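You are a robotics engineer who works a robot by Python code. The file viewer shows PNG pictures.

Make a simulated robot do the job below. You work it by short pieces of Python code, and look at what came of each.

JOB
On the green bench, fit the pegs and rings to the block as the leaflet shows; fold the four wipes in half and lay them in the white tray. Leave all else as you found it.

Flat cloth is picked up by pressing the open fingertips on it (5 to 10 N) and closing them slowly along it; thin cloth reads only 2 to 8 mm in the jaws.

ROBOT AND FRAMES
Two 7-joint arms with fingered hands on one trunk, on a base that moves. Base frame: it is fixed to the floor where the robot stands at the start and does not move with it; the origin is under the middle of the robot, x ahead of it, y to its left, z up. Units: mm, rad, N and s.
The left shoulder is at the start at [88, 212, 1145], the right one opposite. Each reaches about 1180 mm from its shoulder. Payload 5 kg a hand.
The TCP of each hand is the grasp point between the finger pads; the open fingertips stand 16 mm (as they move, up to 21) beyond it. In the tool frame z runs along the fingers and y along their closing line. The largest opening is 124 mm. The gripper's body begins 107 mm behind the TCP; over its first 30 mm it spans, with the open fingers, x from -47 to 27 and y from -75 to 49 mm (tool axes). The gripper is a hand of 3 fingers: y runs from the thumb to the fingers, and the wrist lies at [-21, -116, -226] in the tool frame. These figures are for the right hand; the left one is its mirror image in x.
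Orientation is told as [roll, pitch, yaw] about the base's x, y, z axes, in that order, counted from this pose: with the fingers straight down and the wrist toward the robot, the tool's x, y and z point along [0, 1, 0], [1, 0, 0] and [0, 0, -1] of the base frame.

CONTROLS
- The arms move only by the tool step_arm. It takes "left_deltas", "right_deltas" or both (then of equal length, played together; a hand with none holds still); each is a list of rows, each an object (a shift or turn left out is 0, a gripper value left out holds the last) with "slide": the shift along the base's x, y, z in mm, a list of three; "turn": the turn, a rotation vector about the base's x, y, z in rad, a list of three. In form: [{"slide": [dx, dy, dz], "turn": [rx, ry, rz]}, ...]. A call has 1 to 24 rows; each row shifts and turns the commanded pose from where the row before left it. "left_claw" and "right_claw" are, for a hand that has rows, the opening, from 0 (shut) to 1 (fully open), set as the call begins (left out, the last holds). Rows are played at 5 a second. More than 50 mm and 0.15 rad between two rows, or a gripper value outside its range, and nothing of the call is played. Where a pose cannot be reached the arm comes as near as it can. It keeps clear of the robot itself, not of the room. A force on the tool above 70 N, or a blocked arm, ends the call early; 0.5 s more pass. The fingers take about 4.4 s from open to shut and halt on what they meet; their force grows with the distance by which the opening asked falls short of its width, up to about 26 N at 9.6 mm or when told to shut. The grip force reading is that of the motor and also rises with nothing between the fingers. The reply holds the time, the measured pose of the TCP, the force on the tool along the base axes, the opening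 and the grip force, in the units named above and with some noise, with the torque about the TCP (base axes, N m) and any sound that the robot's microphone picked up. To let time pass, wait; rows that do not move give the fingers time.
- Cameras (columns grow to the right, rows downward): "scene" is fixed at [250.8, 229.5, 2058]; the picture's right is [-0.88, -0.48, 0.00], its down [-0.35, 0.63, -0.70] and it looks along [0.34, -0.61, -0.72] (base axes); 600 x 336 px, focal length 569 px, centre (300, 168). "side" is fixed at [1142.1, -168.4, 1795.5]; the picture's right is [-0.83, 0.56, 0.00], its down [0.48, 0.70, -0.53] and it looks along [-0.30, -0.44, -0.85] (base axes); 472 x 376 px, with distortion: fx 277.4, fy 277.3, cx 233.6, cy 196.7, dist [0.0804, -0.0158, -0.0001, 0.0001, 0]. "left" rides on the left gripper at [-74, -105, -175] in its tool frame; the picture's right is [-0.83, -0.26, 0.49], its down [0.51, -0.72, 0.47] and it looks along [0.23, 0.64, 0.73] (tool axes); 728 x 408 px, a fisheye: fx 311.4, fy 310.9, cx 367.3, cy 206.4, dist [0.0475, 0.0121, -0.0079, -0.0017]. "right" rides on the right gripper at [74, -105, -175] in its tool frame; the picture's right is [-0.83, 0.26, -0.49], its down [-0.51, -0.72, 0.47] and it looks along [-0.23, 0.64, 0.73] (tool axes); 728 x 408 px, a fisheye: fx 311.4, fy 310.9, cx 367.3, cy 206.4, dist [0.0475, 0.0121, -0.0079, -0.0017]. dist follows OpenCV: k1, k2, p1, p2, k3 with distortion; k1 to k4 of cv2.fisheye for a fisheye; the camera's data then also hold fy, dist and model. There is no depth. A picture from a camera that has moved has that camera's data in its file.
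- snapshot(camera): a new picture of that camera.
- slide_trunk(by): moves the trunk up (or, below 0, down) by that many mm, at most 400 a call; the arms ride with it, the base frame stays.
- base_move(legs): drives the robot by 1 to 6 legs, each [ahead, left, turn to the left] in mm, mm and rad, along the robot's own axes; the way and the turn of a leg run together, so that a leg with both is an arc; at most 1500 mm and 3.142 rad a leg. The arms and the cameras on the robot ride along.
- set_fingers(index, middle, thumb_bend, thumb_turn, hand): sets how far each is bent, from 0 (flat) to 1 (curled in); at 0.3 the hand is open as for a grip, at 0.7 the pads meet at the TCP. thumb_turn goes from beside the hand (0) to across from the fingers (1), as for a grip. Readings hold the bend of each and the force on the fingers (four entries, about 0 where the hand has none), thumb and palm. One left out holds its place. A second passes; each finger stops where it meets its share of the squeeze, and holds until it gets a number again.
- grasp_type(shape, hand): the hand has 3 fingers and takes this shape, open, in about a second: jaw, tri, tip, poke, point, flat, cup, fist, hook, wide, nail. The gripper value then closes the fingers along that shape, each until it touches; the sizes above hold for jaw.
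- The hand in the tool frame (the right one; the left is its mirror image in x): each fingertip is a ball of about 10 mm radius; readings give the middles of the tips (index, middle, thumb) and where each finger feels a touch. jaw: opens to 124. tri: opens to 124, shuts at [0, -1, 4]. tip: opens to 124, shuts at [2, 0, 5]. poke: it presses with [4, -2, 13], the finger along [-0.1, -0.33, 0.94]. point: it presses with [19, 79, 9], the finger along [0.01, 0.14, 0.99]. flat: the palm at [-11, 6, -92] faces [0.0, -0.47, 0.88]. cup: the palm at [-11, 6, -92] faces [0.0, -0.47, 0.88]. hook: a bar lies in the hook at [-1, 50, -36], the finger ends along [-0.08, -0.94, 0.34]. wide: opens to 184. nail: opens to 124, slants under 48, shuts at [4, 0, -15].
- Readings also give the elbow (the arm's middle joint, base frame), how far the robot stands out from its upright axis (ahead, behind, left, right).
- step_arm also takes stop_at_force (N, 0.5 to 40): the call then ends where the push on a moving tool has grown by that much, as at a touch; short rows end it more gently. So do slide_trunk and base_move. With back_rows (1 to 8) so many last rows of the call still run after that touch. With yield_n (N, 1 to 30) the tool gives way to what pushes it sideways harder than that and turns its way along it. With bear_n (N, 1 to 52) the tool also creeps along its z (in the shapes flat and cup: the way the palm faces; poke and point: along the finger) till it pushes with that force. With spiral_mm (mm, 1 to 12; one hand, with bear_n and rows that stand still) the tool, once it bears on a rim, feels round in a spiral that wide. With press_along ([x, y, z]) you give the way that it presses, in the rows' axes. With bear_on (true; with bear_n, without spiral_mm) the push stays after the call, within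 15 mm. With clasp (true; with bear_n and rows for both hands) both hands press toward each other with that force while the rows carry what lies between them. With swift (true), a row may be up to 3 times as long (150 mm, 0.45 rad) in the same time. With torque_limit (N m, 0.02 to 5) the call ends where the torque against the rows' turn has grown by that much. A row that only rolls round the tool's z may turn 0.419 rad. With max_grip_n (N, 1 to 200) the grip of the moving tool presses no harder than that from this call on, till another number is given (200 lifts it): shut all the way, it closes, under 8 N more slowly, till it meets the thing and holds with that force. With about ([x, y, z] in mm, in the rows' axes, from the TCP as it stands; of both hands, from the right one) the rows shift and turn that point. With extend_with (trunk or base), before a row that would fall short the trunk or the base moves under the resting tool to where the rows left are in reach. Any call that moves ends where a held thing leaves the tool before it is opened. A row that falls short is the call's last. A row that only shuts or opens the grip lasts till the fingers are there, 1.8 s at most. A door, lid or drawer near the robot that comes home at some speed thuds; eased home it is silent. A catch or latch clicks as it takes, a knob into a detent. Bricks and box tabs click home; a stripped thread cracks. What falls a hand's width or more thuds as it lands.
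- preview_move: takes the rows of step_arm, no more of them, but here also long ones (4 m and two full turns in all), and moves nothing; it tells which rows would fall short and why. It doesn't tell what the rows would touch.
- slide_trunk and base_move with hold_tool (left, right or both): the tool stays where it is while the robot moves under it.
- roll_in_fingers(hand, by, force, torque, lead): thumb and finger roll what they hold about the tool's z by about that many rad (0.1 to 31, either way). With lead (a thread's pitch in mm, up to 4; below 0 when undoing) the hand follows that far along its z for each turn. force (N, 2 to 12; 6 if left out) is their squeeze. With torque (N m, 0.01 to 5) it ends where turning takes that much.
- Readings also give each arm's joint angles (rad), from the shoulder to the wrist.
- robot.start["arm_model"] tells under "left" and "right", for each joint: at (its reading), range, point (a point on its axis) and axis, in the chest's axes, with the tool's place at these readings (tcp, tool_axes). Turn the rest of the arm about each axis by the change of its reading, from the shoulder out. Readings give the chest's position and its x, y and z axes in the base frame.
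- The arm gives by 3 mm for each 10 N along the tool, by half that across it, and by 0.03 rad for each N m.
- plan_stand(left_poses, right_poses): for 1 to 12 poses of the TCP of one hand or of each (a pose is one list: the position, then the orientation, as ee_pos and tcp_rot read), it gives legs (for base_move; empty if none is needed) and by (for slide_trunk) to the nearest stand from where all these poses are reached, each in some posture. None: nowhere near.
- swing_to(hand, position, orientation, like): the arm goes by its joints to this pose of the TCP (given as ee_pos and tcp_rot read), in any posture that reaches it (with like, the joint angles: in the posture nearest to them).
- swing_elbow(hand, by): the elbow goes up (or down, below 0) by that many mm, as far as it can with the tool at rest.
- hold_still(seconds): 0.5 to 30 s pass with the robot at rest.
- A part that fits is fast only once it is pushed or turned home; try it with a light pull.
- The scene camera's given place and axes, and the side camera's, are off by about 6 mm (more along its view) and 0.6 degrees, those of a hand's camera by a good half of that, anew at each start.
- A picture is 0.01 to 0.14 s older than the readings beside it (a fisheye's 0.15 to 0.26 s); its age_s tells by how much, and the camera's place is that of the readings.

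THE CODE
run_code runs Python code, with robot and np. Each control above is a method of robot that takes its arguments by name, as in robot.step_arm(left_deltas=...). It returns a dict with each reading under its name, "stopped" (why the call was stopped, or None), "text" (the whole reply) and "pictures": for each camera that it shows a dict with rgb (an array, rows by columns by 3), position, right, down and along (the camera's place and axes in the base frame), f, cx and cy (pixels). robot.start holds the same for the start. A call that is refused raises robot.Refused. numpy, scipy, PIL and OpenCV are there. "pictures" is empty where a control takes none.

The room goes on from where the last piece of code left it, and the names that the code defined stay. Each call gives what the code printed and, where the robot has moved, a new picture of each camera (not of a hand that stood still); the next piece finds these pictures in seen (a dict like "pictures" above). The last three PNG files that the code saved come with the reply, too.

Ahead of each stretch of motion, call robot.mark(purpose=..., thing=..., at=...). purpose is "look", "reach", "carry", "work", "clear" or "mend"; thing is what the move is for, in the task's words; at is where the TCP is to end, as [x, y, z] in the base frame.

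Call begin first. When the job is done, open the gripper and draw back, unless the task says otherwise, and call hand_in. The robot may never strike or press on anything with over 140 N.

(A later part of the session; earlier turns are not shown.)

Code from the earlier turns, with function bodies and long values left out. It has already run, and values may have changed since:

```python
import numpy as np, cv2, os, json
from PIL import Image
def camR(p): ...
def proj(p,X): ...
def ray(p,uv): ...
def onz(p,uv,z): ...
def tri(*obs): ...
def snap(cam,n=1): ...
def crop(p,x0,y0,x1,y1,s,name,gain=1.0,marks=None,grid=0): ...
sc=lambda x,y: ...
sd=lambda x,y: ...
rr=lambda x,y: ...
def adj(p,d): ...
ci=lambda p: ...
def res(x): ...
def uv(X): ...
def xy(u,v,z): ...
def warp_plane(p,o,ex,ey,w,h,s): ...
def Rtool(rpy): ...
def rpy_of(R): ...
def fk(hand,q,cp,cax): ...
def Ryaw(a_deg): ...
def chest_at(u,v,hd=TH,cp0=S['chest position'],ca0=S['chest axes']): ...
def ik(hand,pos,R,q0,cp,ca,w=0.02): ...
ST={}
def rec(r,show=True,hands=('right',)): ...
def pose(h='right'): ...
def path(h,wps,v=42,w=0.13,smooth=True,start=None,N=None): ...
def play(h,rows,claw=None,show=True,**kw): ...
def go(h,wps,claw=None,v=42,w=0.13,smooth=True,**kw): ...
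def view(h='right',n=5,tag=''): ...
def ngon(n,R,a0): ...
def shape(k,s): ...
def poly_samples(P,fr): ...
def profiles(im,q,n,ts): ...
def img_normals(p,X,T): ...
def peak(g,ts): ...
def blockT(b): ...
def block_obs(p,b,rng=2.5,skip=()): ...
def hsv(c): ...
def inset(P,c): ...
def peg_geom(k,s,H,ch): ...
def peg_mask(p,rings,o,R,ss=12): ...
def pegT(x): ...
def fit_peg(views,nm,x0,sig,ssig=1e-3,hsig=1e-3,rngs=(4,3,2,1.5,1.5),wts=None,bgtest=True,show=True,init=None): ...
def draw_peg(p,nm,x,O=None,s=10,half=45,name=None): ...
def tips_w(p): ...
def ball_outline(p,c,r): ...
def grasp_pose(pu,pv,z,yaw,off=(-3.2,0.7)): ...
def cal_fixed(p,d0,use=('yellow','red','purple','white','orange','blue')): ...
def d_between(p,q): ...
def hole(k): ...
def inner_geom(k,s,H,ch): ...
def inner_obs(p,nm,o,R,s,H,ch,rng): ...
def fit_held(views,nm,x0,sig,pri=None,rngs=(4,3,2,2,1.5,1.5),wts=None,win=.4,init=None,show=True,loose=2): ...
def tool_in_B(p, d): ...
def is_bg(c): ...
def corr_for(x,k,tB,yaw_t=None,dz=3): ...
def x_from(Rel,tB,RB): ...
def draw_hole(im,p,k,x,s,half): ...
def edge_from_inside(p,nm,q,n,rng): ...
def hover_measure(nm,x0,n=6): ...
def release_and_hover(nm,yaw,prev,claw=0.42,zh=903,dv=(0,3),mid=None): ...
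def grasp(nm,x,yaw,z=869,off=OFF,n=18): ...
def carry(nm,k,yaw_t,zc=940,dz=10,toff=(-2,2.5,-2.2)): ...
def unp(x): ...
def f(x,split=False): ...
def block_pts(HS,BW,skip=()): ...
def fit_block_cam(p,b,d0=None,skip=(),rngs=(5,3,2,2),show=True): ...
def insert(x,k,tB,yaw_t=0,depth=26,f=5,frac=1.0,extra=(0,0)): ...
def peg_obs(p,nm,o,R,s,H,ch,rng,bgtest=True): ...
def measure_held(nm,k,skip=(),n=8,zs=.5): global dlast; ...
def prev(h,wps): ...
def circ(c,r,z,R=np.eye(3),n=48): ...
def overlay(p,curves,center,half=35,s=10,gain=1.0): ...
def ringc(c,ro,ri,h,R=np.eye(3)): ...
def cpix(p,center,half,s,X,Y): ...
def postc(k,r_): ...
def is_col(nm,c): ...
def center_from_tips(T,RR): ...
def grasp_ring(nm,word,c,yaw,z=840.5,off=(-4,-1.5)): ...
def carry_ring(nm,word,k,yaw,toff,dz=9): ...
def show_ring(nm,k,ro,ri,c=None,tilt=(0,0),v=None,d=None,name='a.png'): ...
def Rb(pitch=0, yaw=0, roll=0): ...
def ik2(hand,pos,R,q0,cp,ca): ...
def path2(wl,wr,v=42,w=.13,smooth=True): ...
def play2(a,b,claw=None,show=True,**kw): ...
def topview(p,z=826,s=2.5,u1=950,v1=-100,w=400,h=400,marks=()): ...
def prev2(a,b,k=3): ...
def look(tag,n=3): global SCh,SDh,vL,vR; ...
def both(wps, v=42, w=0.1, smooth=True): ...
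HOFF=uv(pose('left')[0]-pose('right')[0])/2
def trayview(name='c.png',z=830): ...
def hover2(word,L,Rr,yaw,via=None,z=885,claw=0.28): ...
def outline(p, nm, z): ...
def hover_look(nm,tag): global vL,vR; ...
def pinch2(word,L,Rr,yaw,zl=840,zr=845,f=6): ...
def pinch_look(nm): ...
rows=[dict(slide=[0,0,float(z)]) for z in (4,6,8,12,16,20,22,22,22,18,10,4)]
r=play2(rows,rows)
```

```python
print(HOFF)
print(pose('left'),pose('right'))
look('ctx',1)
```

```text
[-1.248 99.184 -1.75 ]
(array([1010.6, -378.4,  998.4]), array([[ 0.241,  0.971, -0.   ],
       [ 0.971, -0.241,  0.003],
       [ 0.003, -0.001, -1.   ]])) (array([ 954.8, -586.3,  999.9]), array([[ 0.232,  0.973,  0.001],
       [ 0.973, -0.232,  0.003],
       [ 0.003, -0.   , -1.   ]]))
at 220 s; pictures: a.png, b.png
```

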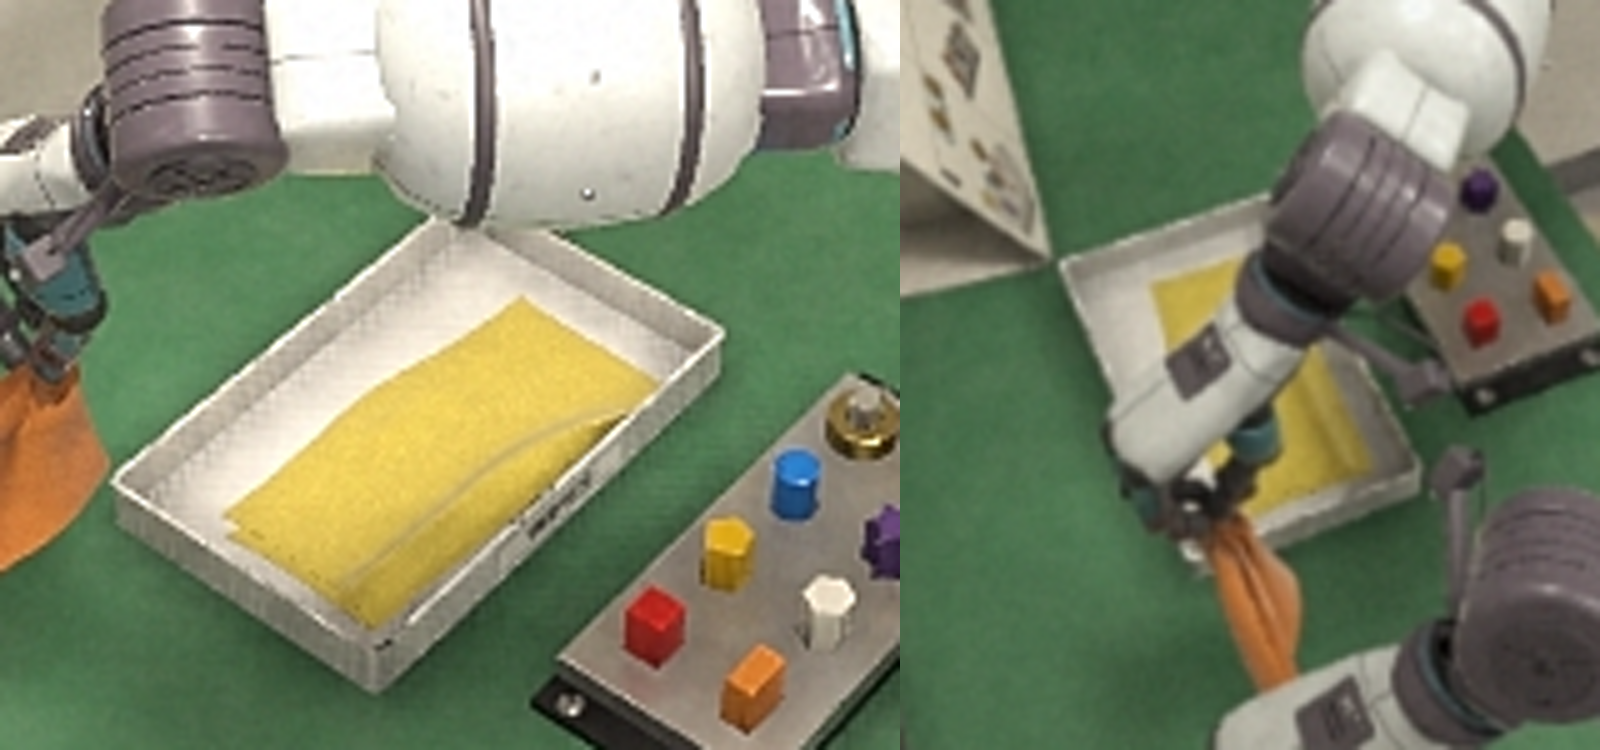

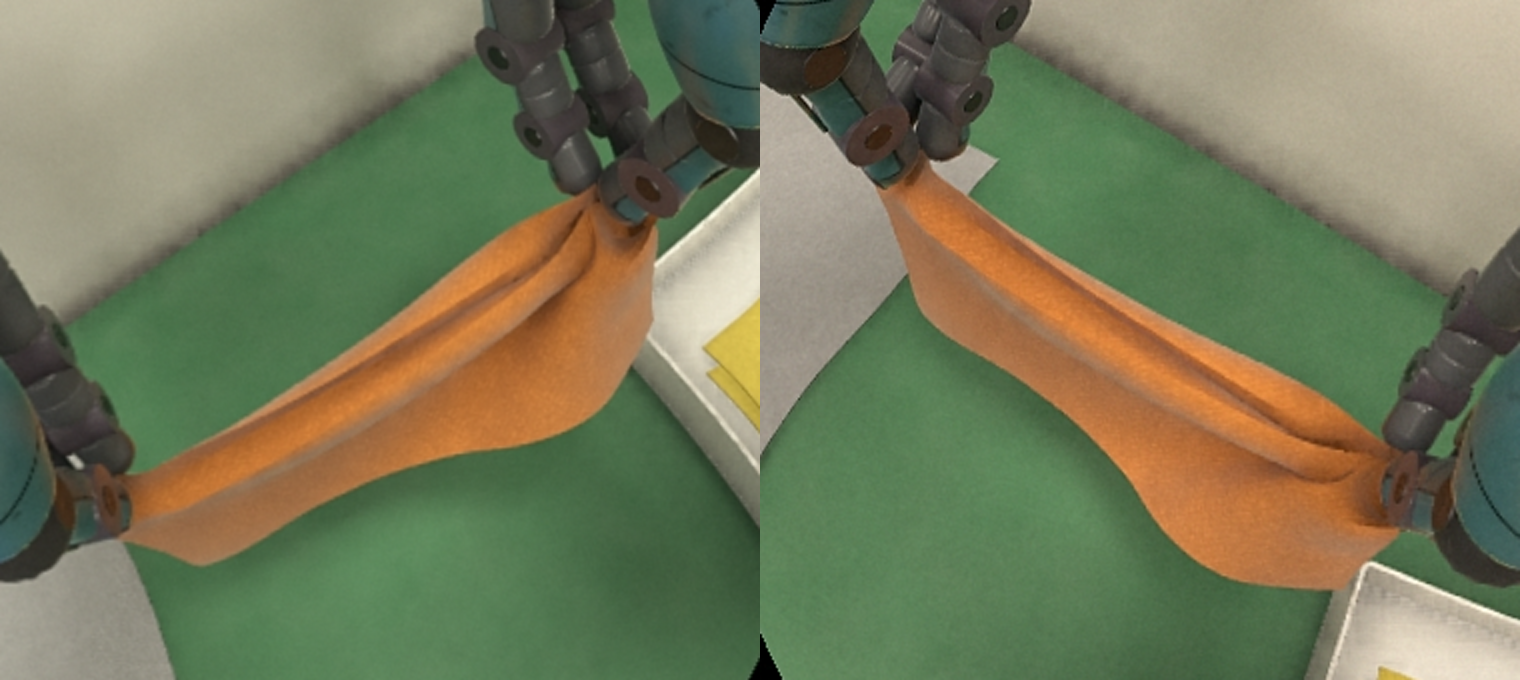

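```python
HOFF=np.array([0,107.4,-2.0])
a,b=both([(1085,-370,1014,-7,34,6),(1115,-500,1018,-16,34,18),(1122,-589,1012,-20,22,24),(1122,-589,984,-20,16,24)])
print(len(a)); prev2(a,b)
robot.mark(purpose='carry',thing='orange wipe',at=list(xy(925,-696,858)))
r=play2(a,b)
look('orange over tray',2)
```

```text
15
15 every row is in reach
left fingertips at the last pose, as now bent (base frame): [[1010.0, -695.0, 990.0], [1011.0, -673.0, 991.0], [994.0, -683.0, 985.0]]
right fingertips at the last pose, as now bent (base frame): [[979.0, -889.0, 974.0], [965.0, -912.0, 970.0], [959.0, -893.0, 969.0]]
t 223.5 stopped None
  left uvz [1122.6 -482.4  993.7] rpy [  0.  -19.9   0.1] F [-0.4, -0.9, 0.5] w 0.0 g 26.0 elb [ 674. -112. 1100.]
  right uvz [1121.6 -695.2  974. ] rpy [ -0.2 -20.2   0.2] F [0.1, 0.5, 0.1] w 4.8 g 22.0 elb [ 517. -861. 1132.]
at 224 s; pictures: scene, right, left, side, a.png, b.png
```

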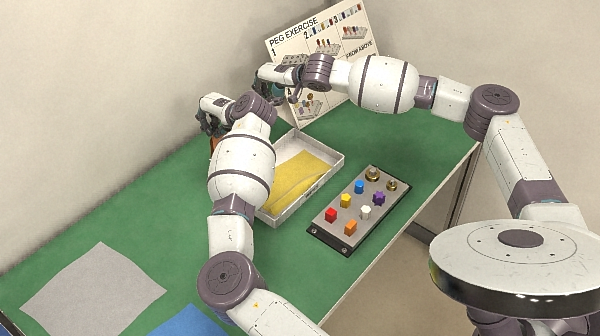

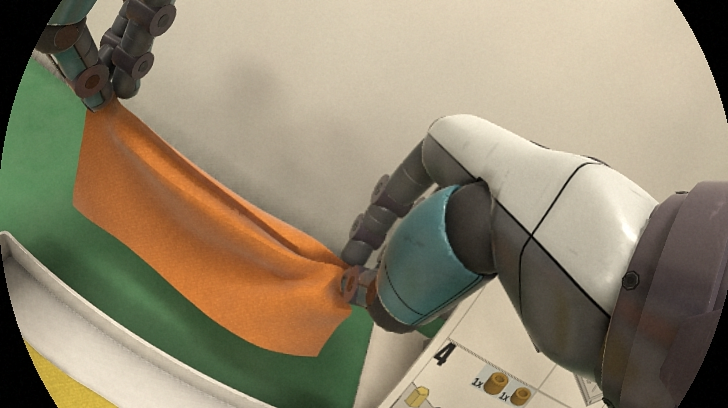

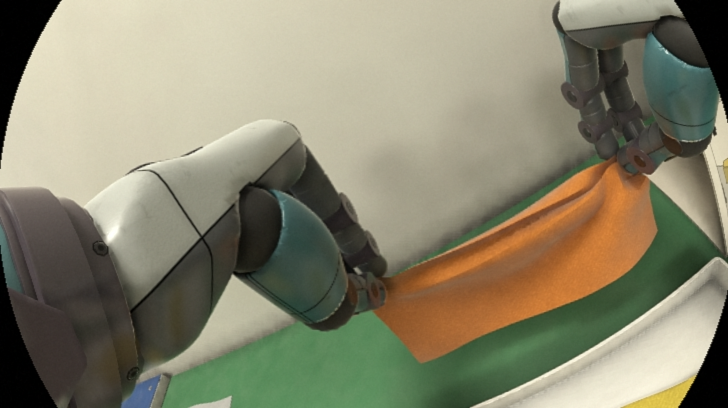

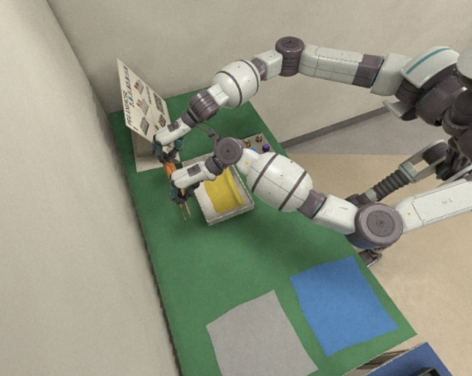

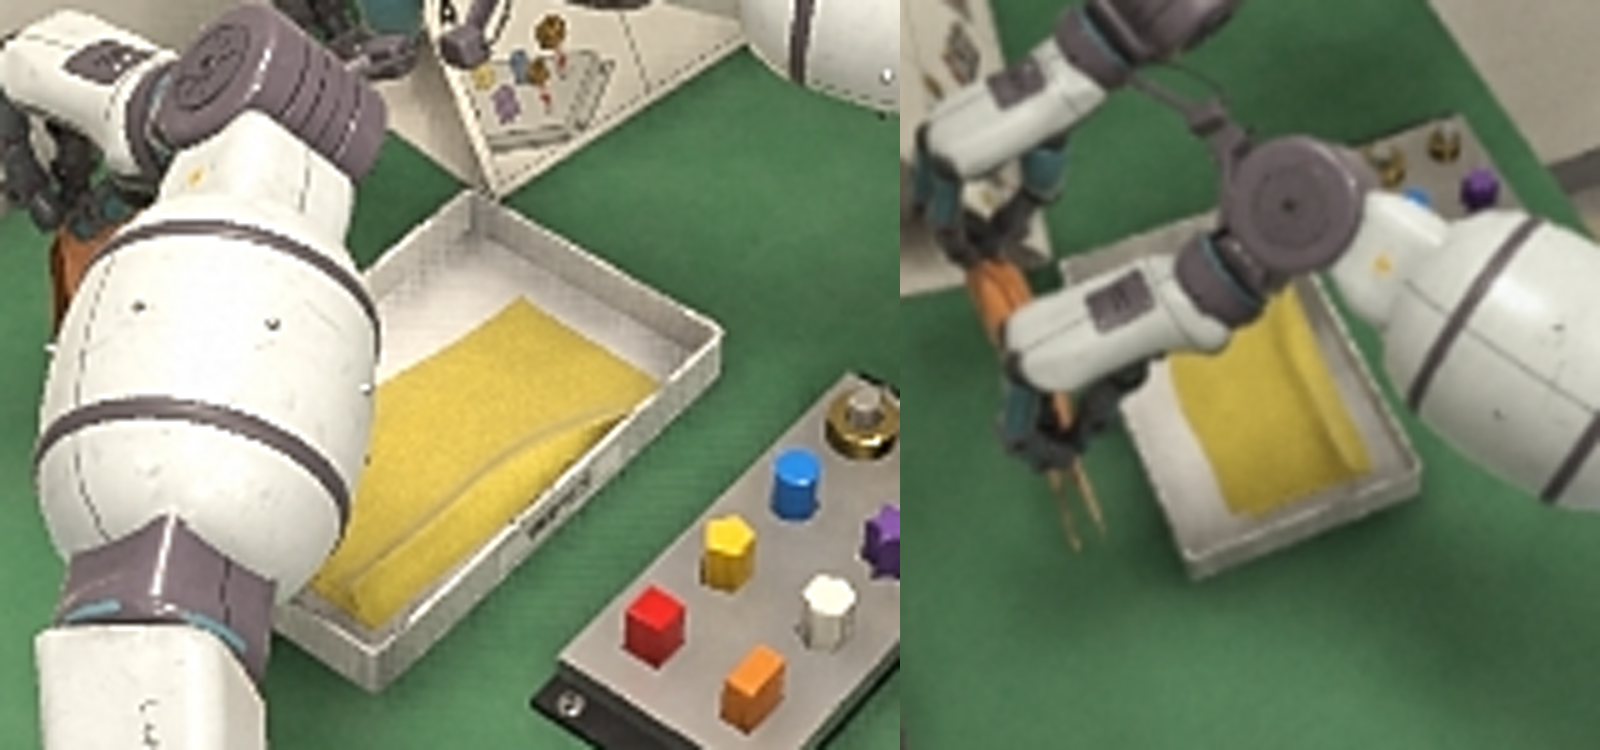

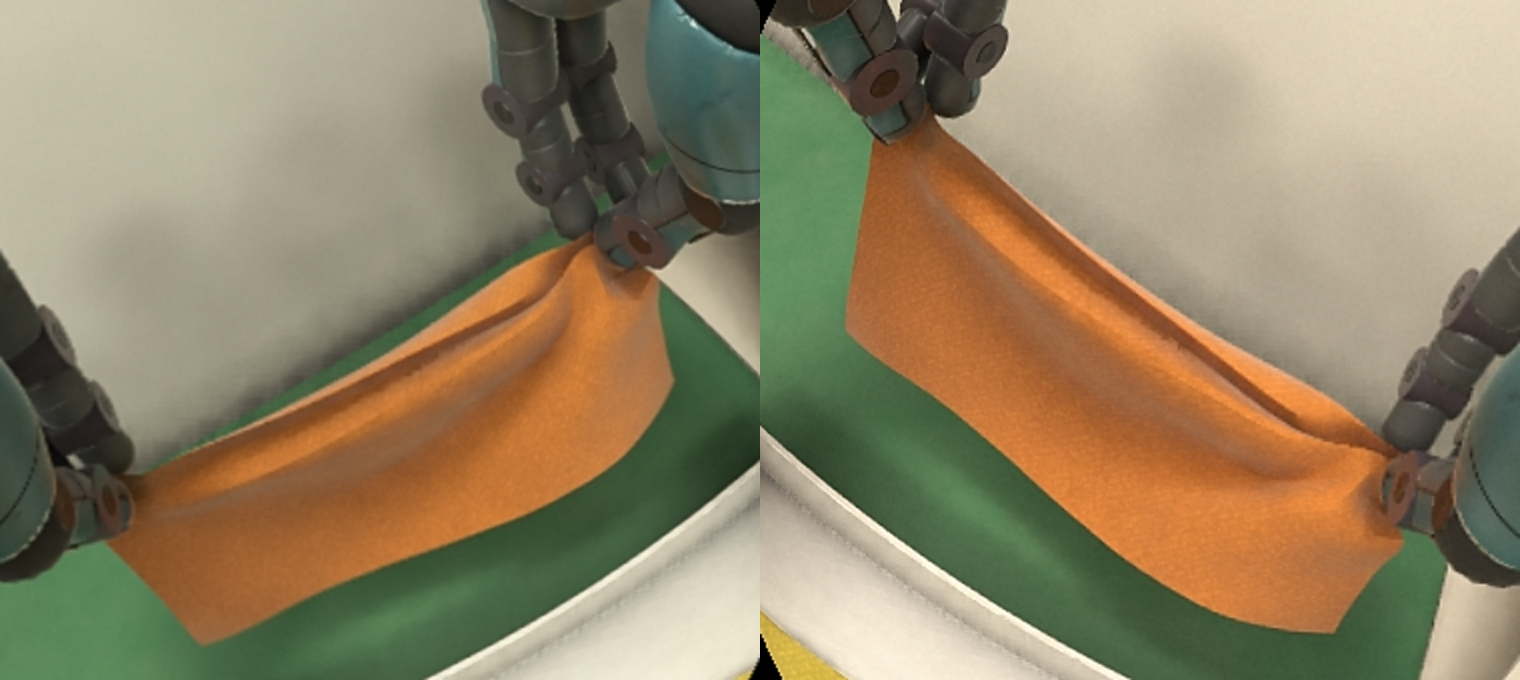

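```python
a,b=both([(1108,-589,958,-20,14,18),(1080,-589,940,-19,14,4),(1040,-589,930,-17,16,0),(1005,-589,912,-15,16,0),(972,-589,890,-14,16,0),(948,-589,873,-12,14,0)])
print(len(a)); prev2(a,b)
r=play2(a,b)
look('orange laying',2); trayview()
```

```text
17
17 every row is in reach
left fingertips at the last pose, as now bent (base frame): [[838.0, -660.0, 867.0], [839.0, -638.0, 869.0], [822.0, -649.0, 865.0]]
right fingertips at the last pose, as now bent (base frame): [[808.0, -857.0, 874.0], [795.0, -880.0, 872.0], [788.0, -861.0, 872.0]]
t 227.8 stopped None
  left uvz [ 947.1 -481.5  871.4] rpy [ -0.1 -12.2  -0.2] F [-0.3, -1.2, 0.9] w 0.0 g 25.8 elb [ 657.  -38. 1017.]
  right uvz [ 948.3 -696.7  875.2] rpy [  0.  -12.   -0.1] F [0.1, 0.9, 0.1] w 4.8 g 21.8 elb [ 405. -935. 1114.]
at 228 s; pictures: scene, right, left, side, a.png, b.png, c.png
```

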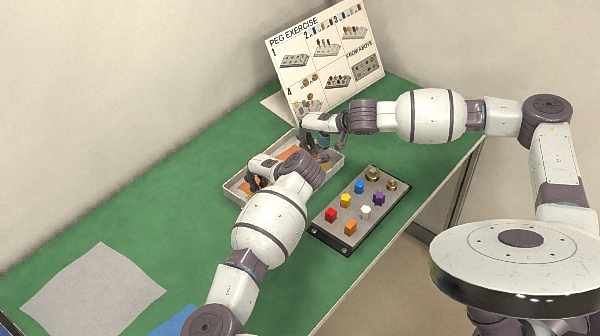

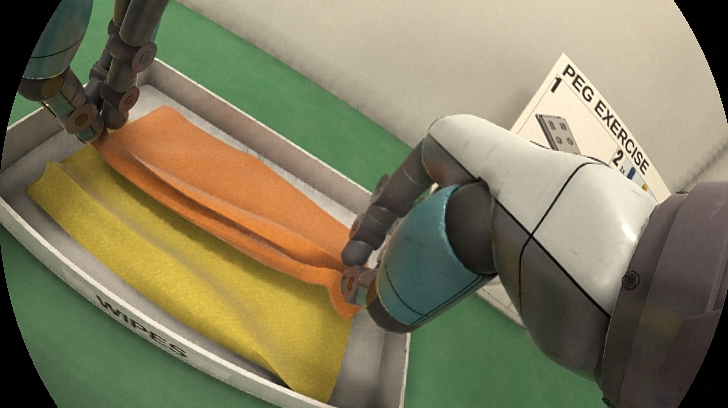

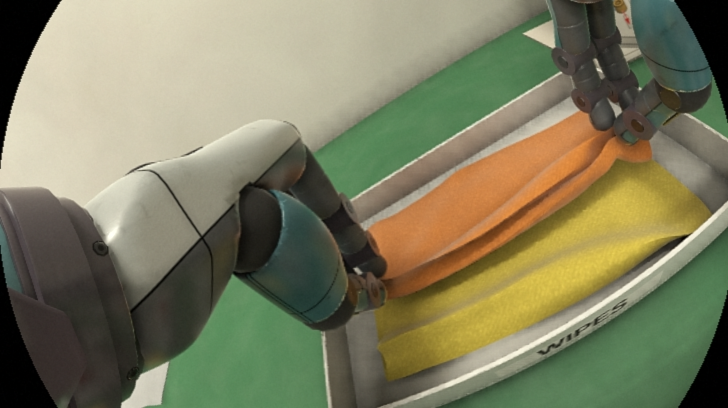

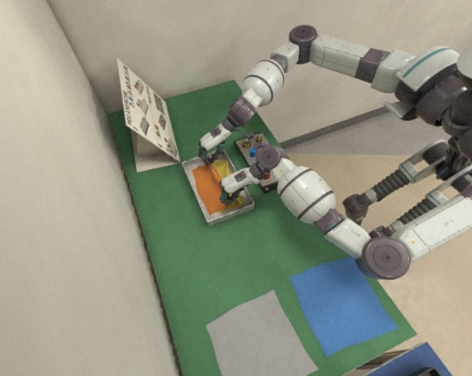

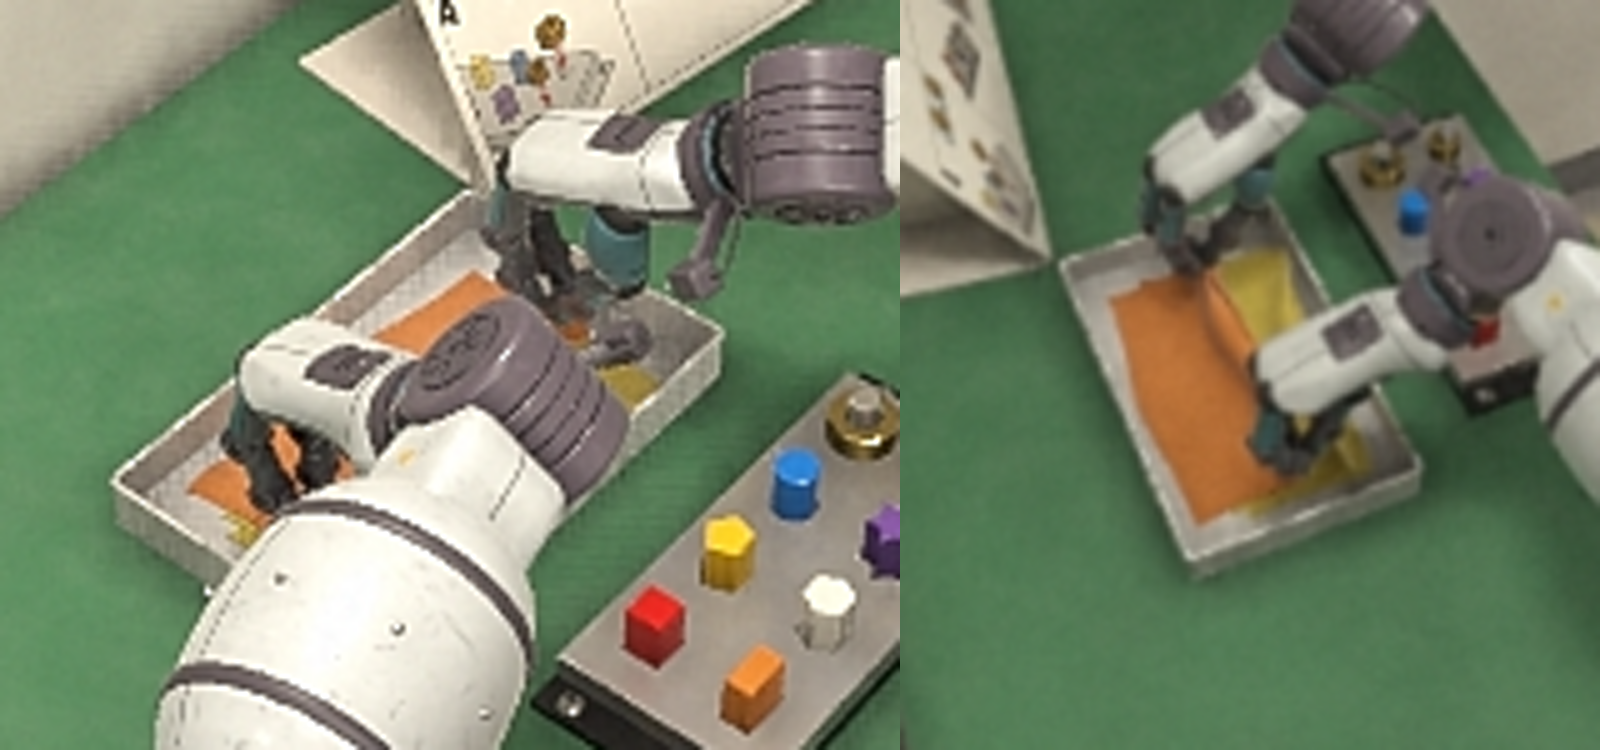

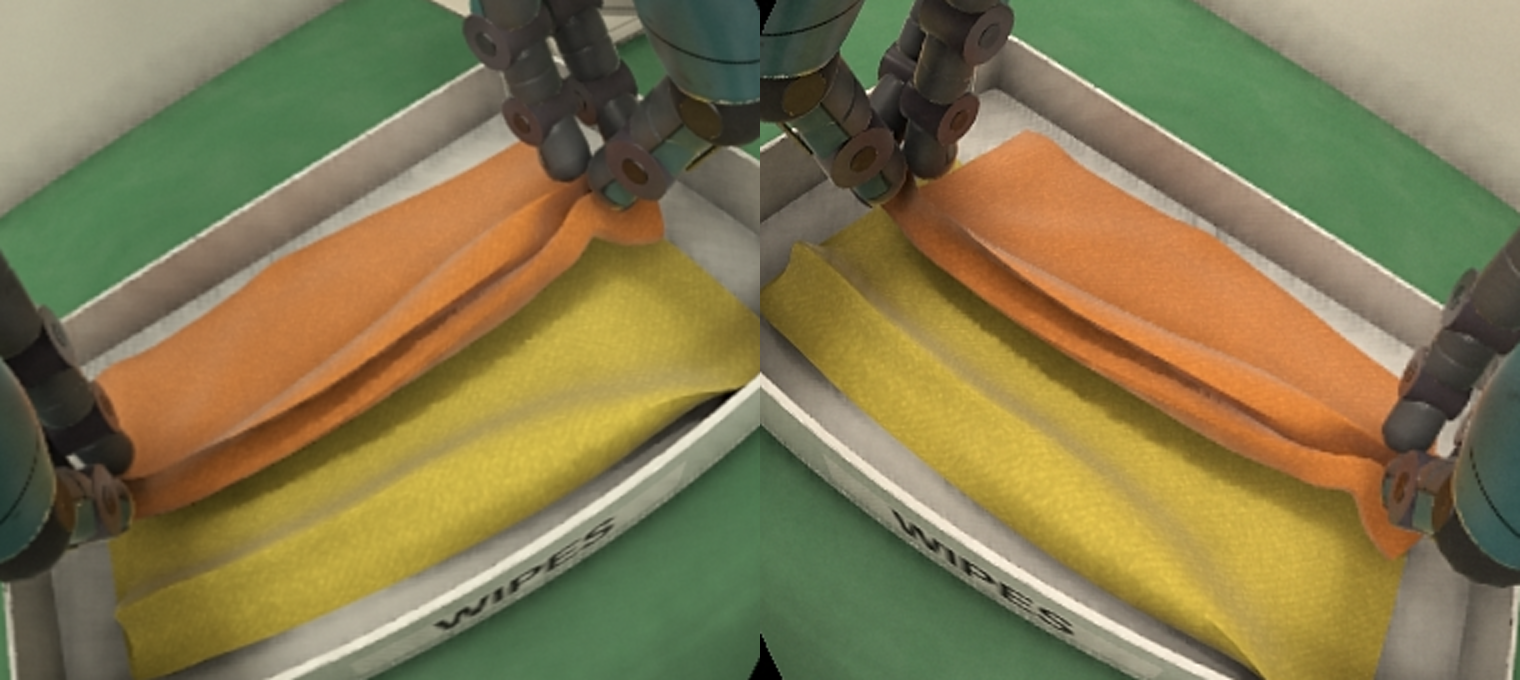

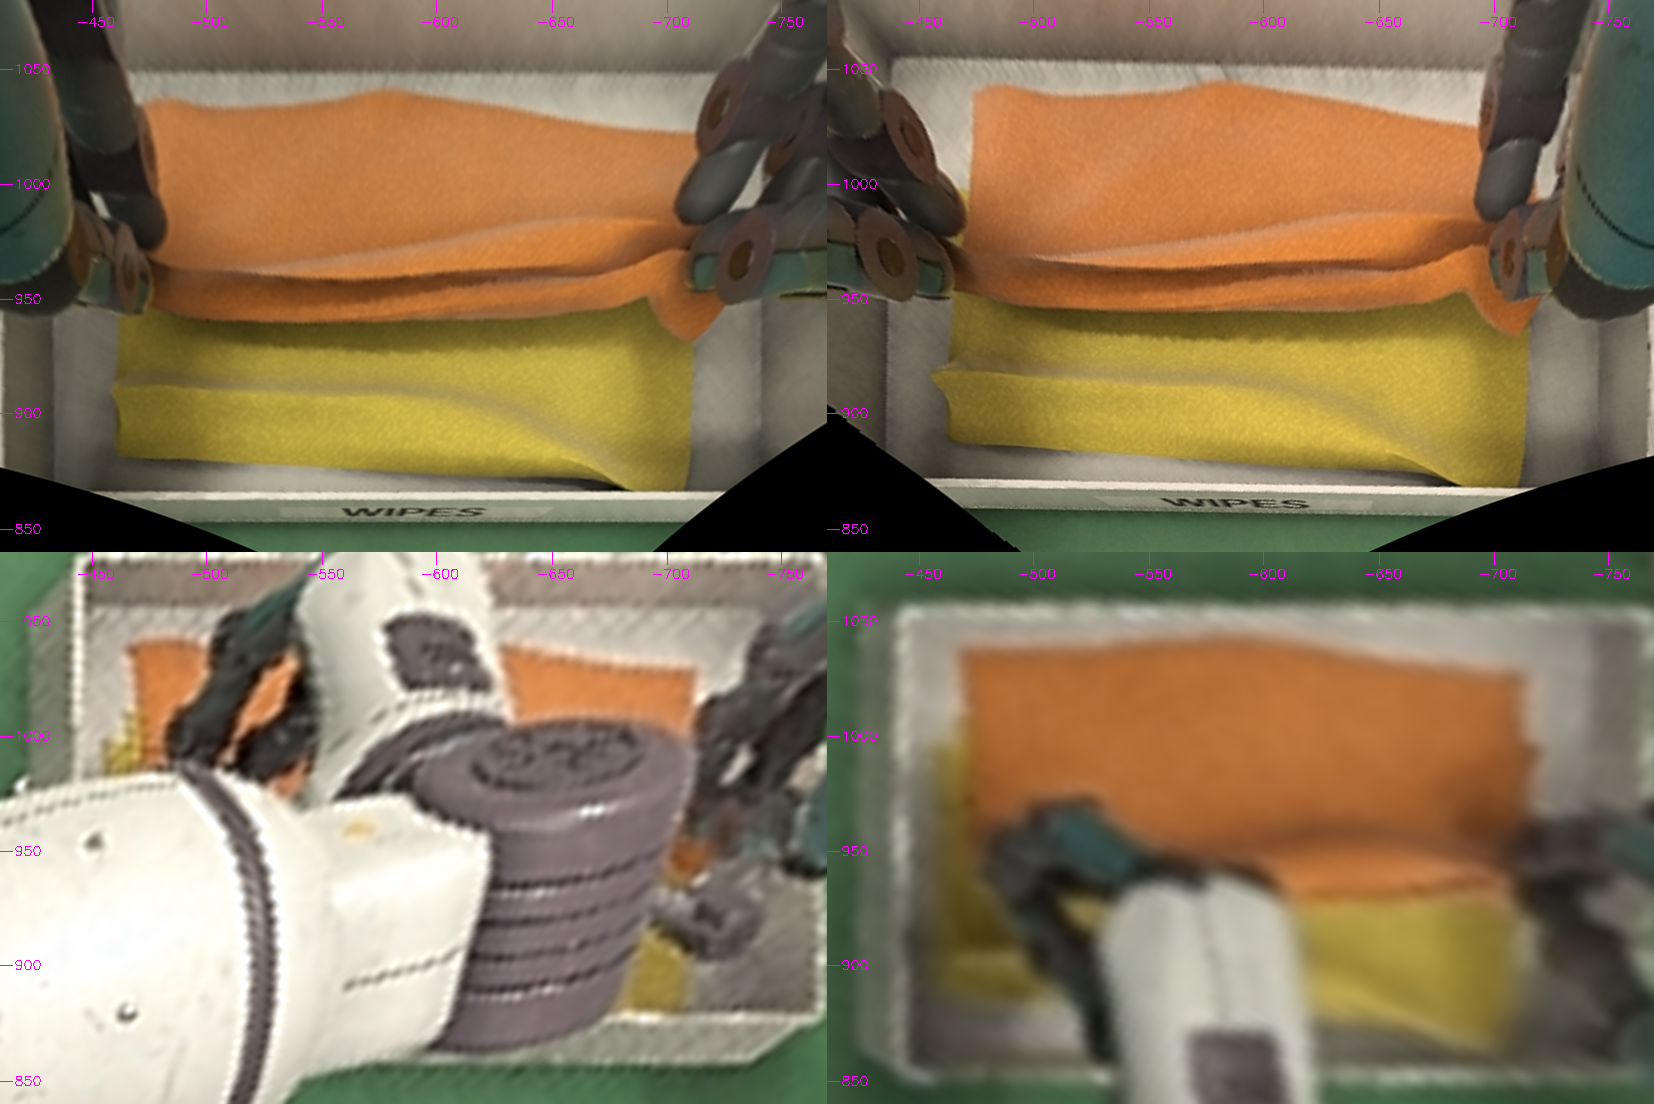

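```python
a,b=both([(934,-589,864,-11,12,0),(924,-589,858,-10,10,0)])
r=play2(a,b,stop_at_force=8)
robot.mark(purpose='clear',thing='orange wipe',at=list(xy(924,-696,915)))
r=play2([{}]*4,[{}]*4,claw=0.22,show=False)
a,b=both([(924,-589,880,-10,12,0),(922,-589,915,-8,20,0)])
r=play2(a,b)
look('orange laid',2); trayview()
```

```text
t 229.5 stopped None
  left uvz [ 924.6 -481.6  856.4] rpy [ 0.1 -9.9  0.1] F [-0.6, -1.0, 1.0] w 0.0 g 25.5 elb [ 654.  -37. 1006.]
  right uvz [ 923.9 -696.4  860.2] rpy [ 0.2 -9.9 -0.1] F [0.2, 0.7, -0.2] w 4.8 g 22.1 elb [ 392. -942. 1112.]
t 233.1 stopped None
  left uvz [ 921.8 -481.7  913.1] rpy [-0.1 -8.3  0.2] F [-0.5, 0.0, 0.6] w 27.6 g 0.0 elb [ 663.  -40. 1036.]
  right uvz [ 922.2 -696.   917.3] rpy [-0.2 -8.2 -0. ] F [0.2, 0.0, 0.1] w 26.7 g 0.1 elb [ 394. -941. 1134.]
at 233 s; pictures: scene, right, left, side, a.png, b.png, c.png
```

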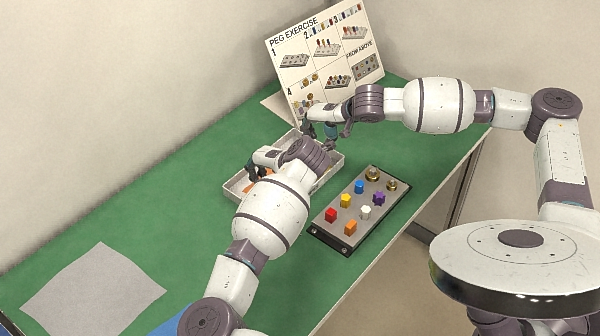

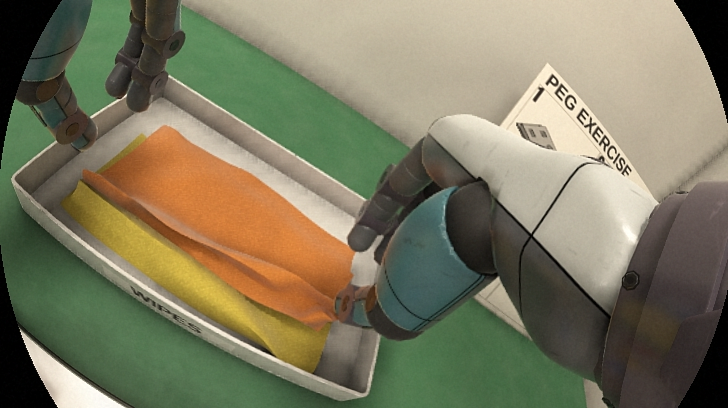

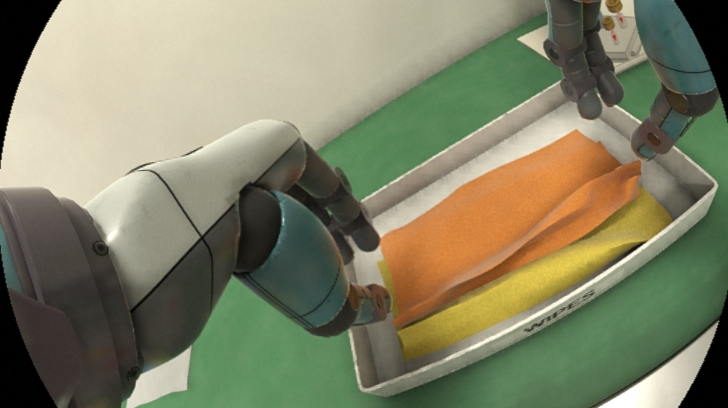

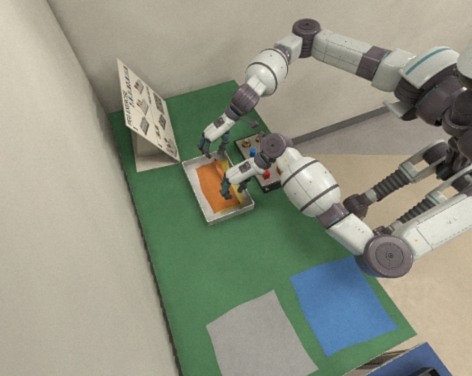

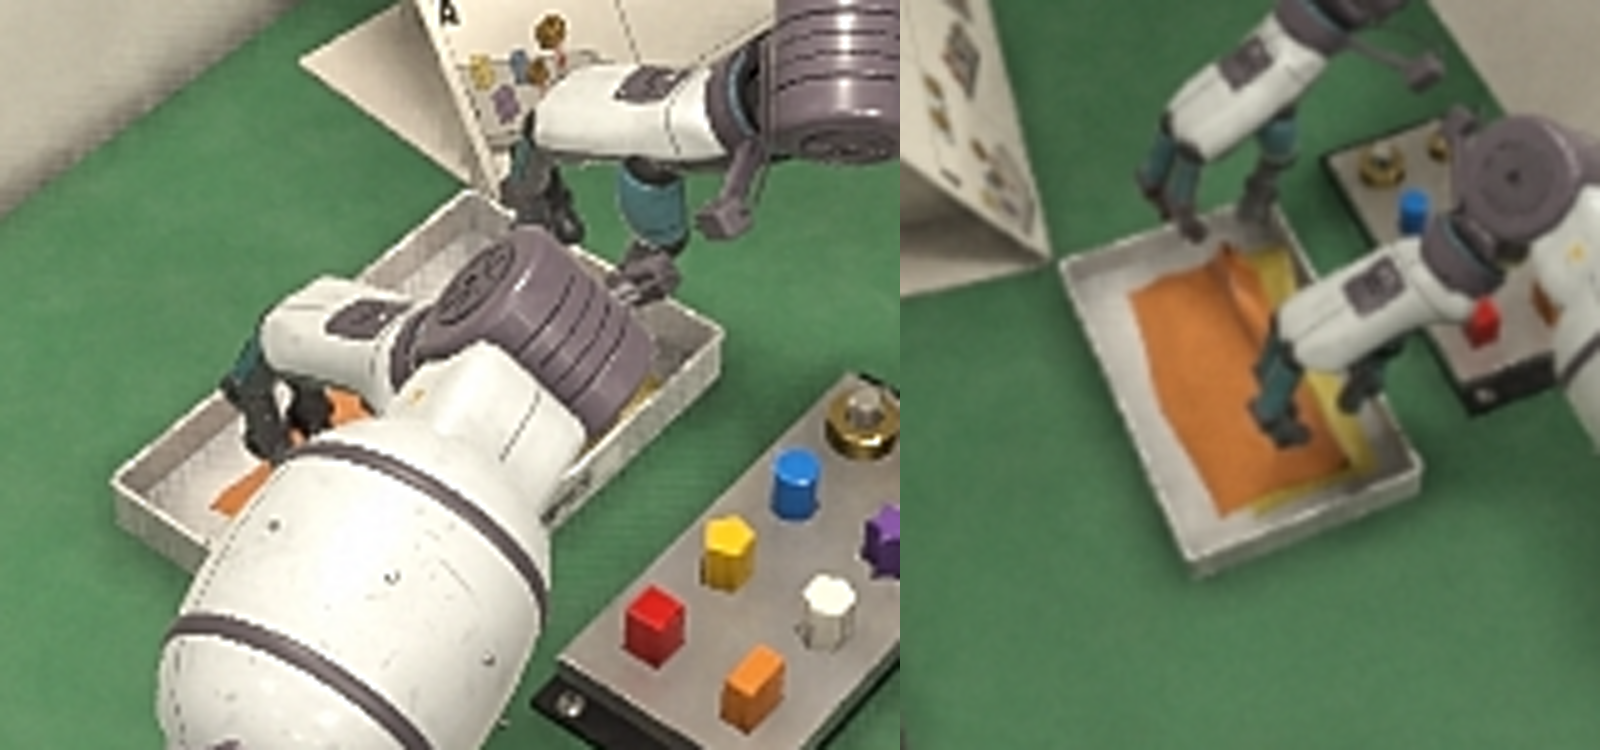

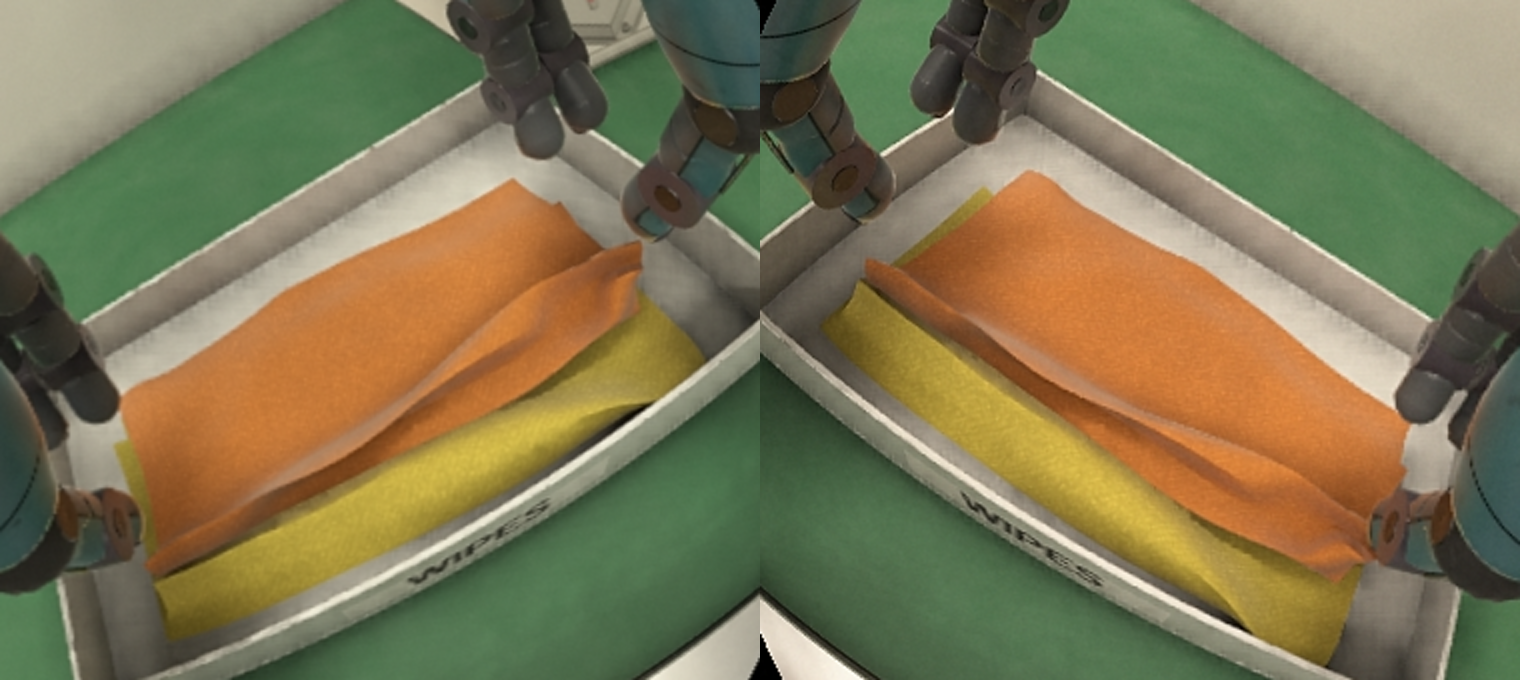

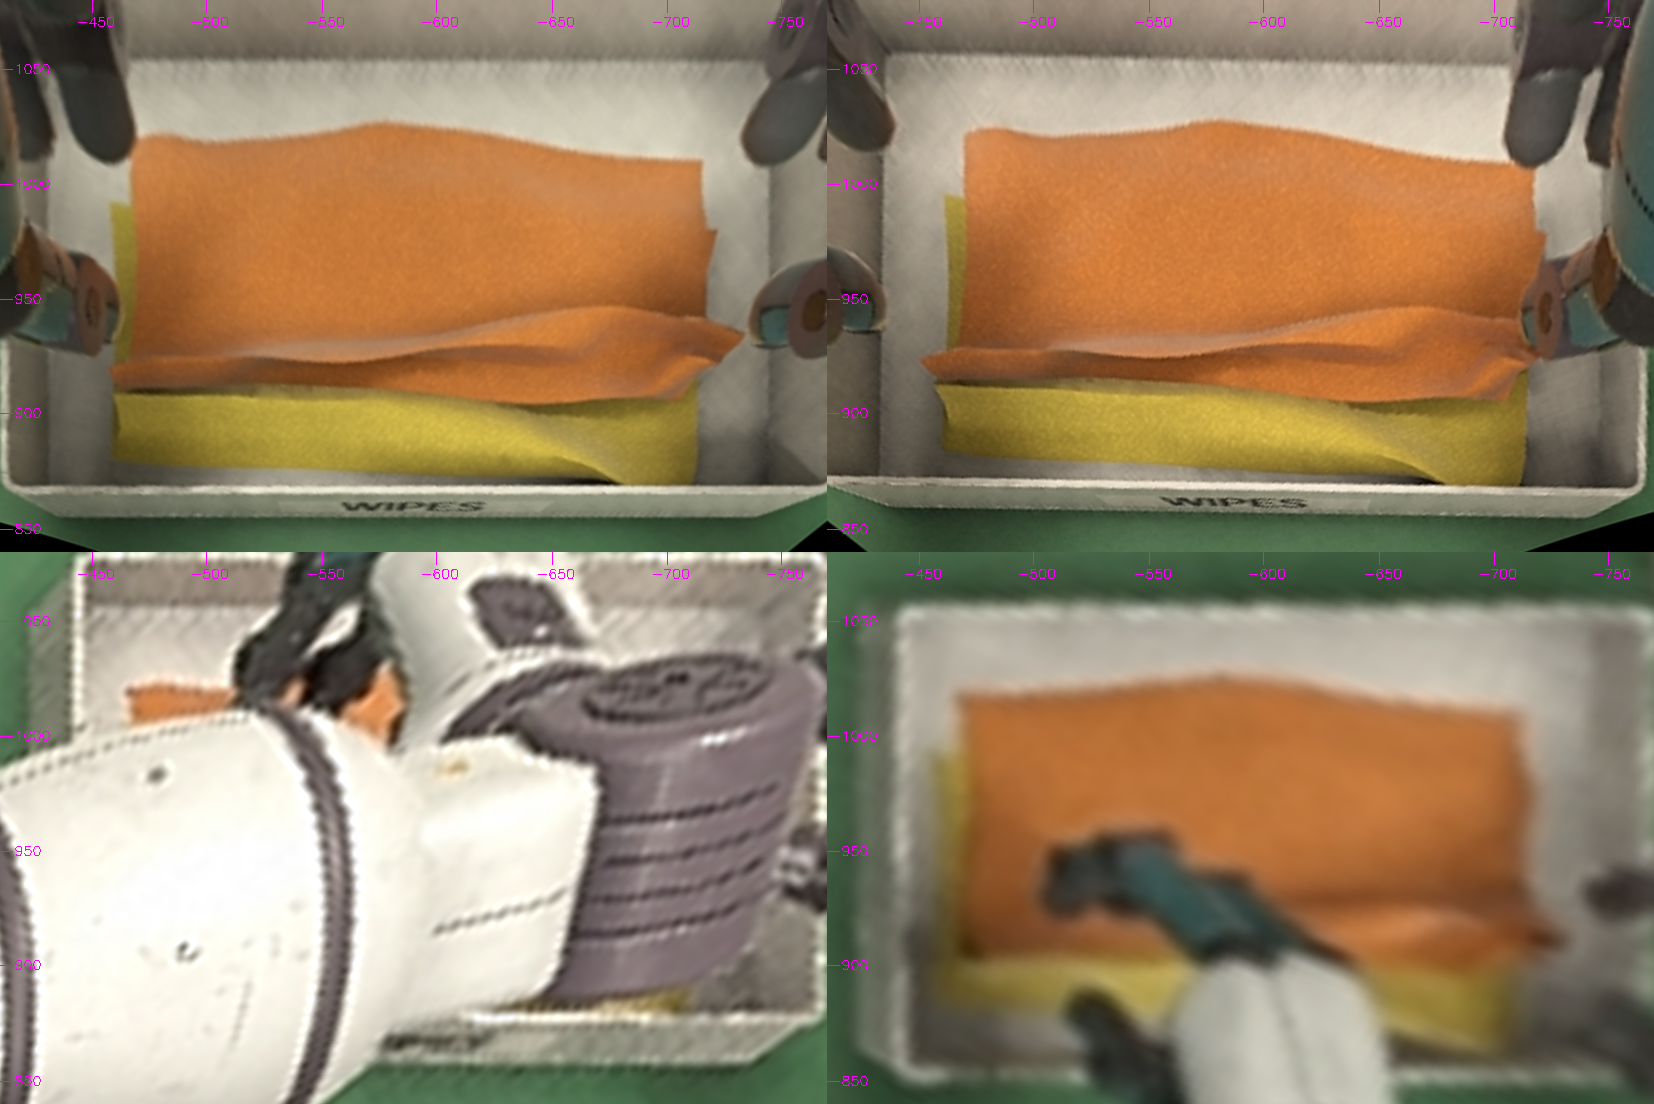

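```python
import inspect
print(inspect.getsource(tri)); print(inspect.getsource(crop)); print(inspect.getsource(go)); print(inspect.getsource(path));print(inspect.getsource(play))
vL=view('left',6,'orange laid z'); vR=view('right',6,'orange laid z')
Image.fromarray(np.hstack([crop(vL,520,110,680,270,5,10,gain=1.2),crop(vR,220,220,380,380,5,10,gain=1.2)])).save('a.png')
Image.fromarray(np.hstack([crop(vL,360,210,520,370,5,10,gain=1.2),crop(vR,50,100,210,260,5,10,gain=1.2)])).save('b.png')
print(ST['right_fingertips'],[uv(np.array(p)) for p in ST['right_fingertips']] if isinstance(ST['right_fingertips'],list) else '')
```

```text
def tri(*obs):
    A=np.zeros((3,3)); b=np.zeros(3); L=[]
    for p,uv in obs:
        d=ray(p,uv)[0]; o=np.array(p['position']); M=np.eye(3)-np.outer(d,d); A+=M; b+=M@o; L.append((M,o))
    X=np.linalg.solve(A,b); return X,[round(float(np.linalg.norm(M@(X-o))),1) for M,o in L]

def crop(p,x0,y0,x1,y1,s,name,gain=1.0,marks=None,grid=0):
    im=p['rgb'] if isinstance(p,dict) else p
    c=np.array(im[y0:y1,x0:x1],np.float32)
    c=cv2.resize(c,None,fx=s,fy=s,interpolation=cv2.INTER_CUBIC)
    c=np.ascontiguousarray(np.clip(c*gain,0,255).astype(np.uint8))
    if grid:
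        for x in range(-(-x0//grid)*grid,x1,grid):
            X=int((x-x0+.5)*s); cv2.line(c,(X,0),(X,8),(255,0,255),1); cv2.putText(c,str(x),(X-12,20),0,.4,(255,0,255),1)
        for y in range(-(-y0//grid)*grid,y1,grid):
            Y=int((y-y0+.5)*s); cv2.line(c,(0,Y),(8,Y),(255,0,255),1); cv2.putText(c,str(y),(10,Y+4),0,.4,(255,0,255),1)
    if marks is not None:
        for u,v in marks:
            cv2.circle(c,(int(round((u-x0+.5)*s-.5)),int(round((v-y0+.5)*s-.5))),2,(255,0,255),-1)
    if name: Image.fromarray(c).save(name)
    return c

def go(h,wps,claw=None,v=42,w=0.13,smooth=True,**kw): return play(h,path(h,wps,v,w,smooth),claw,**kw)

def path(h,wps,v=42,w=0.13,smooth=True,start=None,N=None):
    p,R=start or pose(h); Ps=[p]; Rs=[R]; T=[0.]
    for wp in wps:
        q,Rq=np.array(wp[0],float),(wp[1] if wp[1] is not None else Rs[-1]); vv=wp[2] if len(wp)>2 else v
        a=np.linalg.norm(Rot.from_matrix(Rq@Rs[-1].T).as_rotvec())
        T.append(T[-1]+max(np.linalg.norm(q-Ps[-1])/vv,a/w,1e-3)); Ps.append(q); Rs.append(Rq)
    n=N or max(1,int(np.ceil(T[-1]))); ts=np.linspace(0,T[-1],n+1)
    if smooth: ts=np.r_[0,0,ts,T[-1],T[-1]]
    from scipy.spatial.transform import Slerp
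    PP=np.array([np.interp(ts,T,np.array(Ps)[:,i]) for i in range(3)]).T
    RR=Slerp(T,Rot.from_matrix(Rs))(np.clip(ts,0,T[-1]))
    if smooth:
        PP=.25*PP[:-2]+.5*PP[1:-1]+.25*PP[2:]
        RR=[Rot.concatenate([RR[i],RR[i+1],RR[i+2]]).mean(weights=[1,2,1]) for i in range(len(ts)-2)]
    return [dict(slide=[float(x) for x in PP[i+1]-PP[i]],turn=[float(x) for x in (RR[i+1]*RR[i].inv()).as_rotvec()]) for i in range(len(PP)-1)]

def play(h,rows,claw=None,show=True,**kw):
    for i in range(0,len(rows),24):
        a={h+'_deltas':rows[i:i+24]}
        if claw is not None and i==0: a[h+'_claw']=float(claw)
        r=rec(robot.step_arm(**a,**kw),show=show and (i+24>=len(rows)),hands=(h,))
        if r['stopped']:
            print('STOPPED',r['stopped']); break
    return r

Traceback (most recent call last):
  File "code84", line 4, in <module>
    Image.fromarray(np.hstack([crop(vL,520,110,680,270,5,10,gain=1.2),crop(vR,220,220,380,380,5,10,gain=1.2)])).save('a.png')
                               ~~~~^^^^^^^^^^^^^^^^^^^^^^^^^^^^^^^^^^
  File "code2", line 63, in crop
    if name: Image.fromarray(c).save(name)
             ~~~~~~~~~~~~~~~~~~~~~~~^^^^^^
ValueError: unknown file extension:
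at 233 s; pictures: none, as the robot has not moved
```

```python
Image.fromarray(np.hstack([crop(vL,520,110,680,270,5,None,grid=10,gain=1.2),crop(vR,220,220,380,380,5,None,grid=10,gain=1.2)])).save('a.png')
Image.fromarray(np.hstack([crop(vL,360,210,520,370,5,None,grid=10,gain=1.2),crop(vR,50,100,210,260,5,None,grid=10,gain=1.2)])).save('b.png')
print(ST['right_fingertips'])
```

```text
[[8.7, 22.9, 5.8], [-15.8, 24.6, 5.3], [0.2, -25.2, 3.7]]
at 233 s; pictures: a.png, b.png
```

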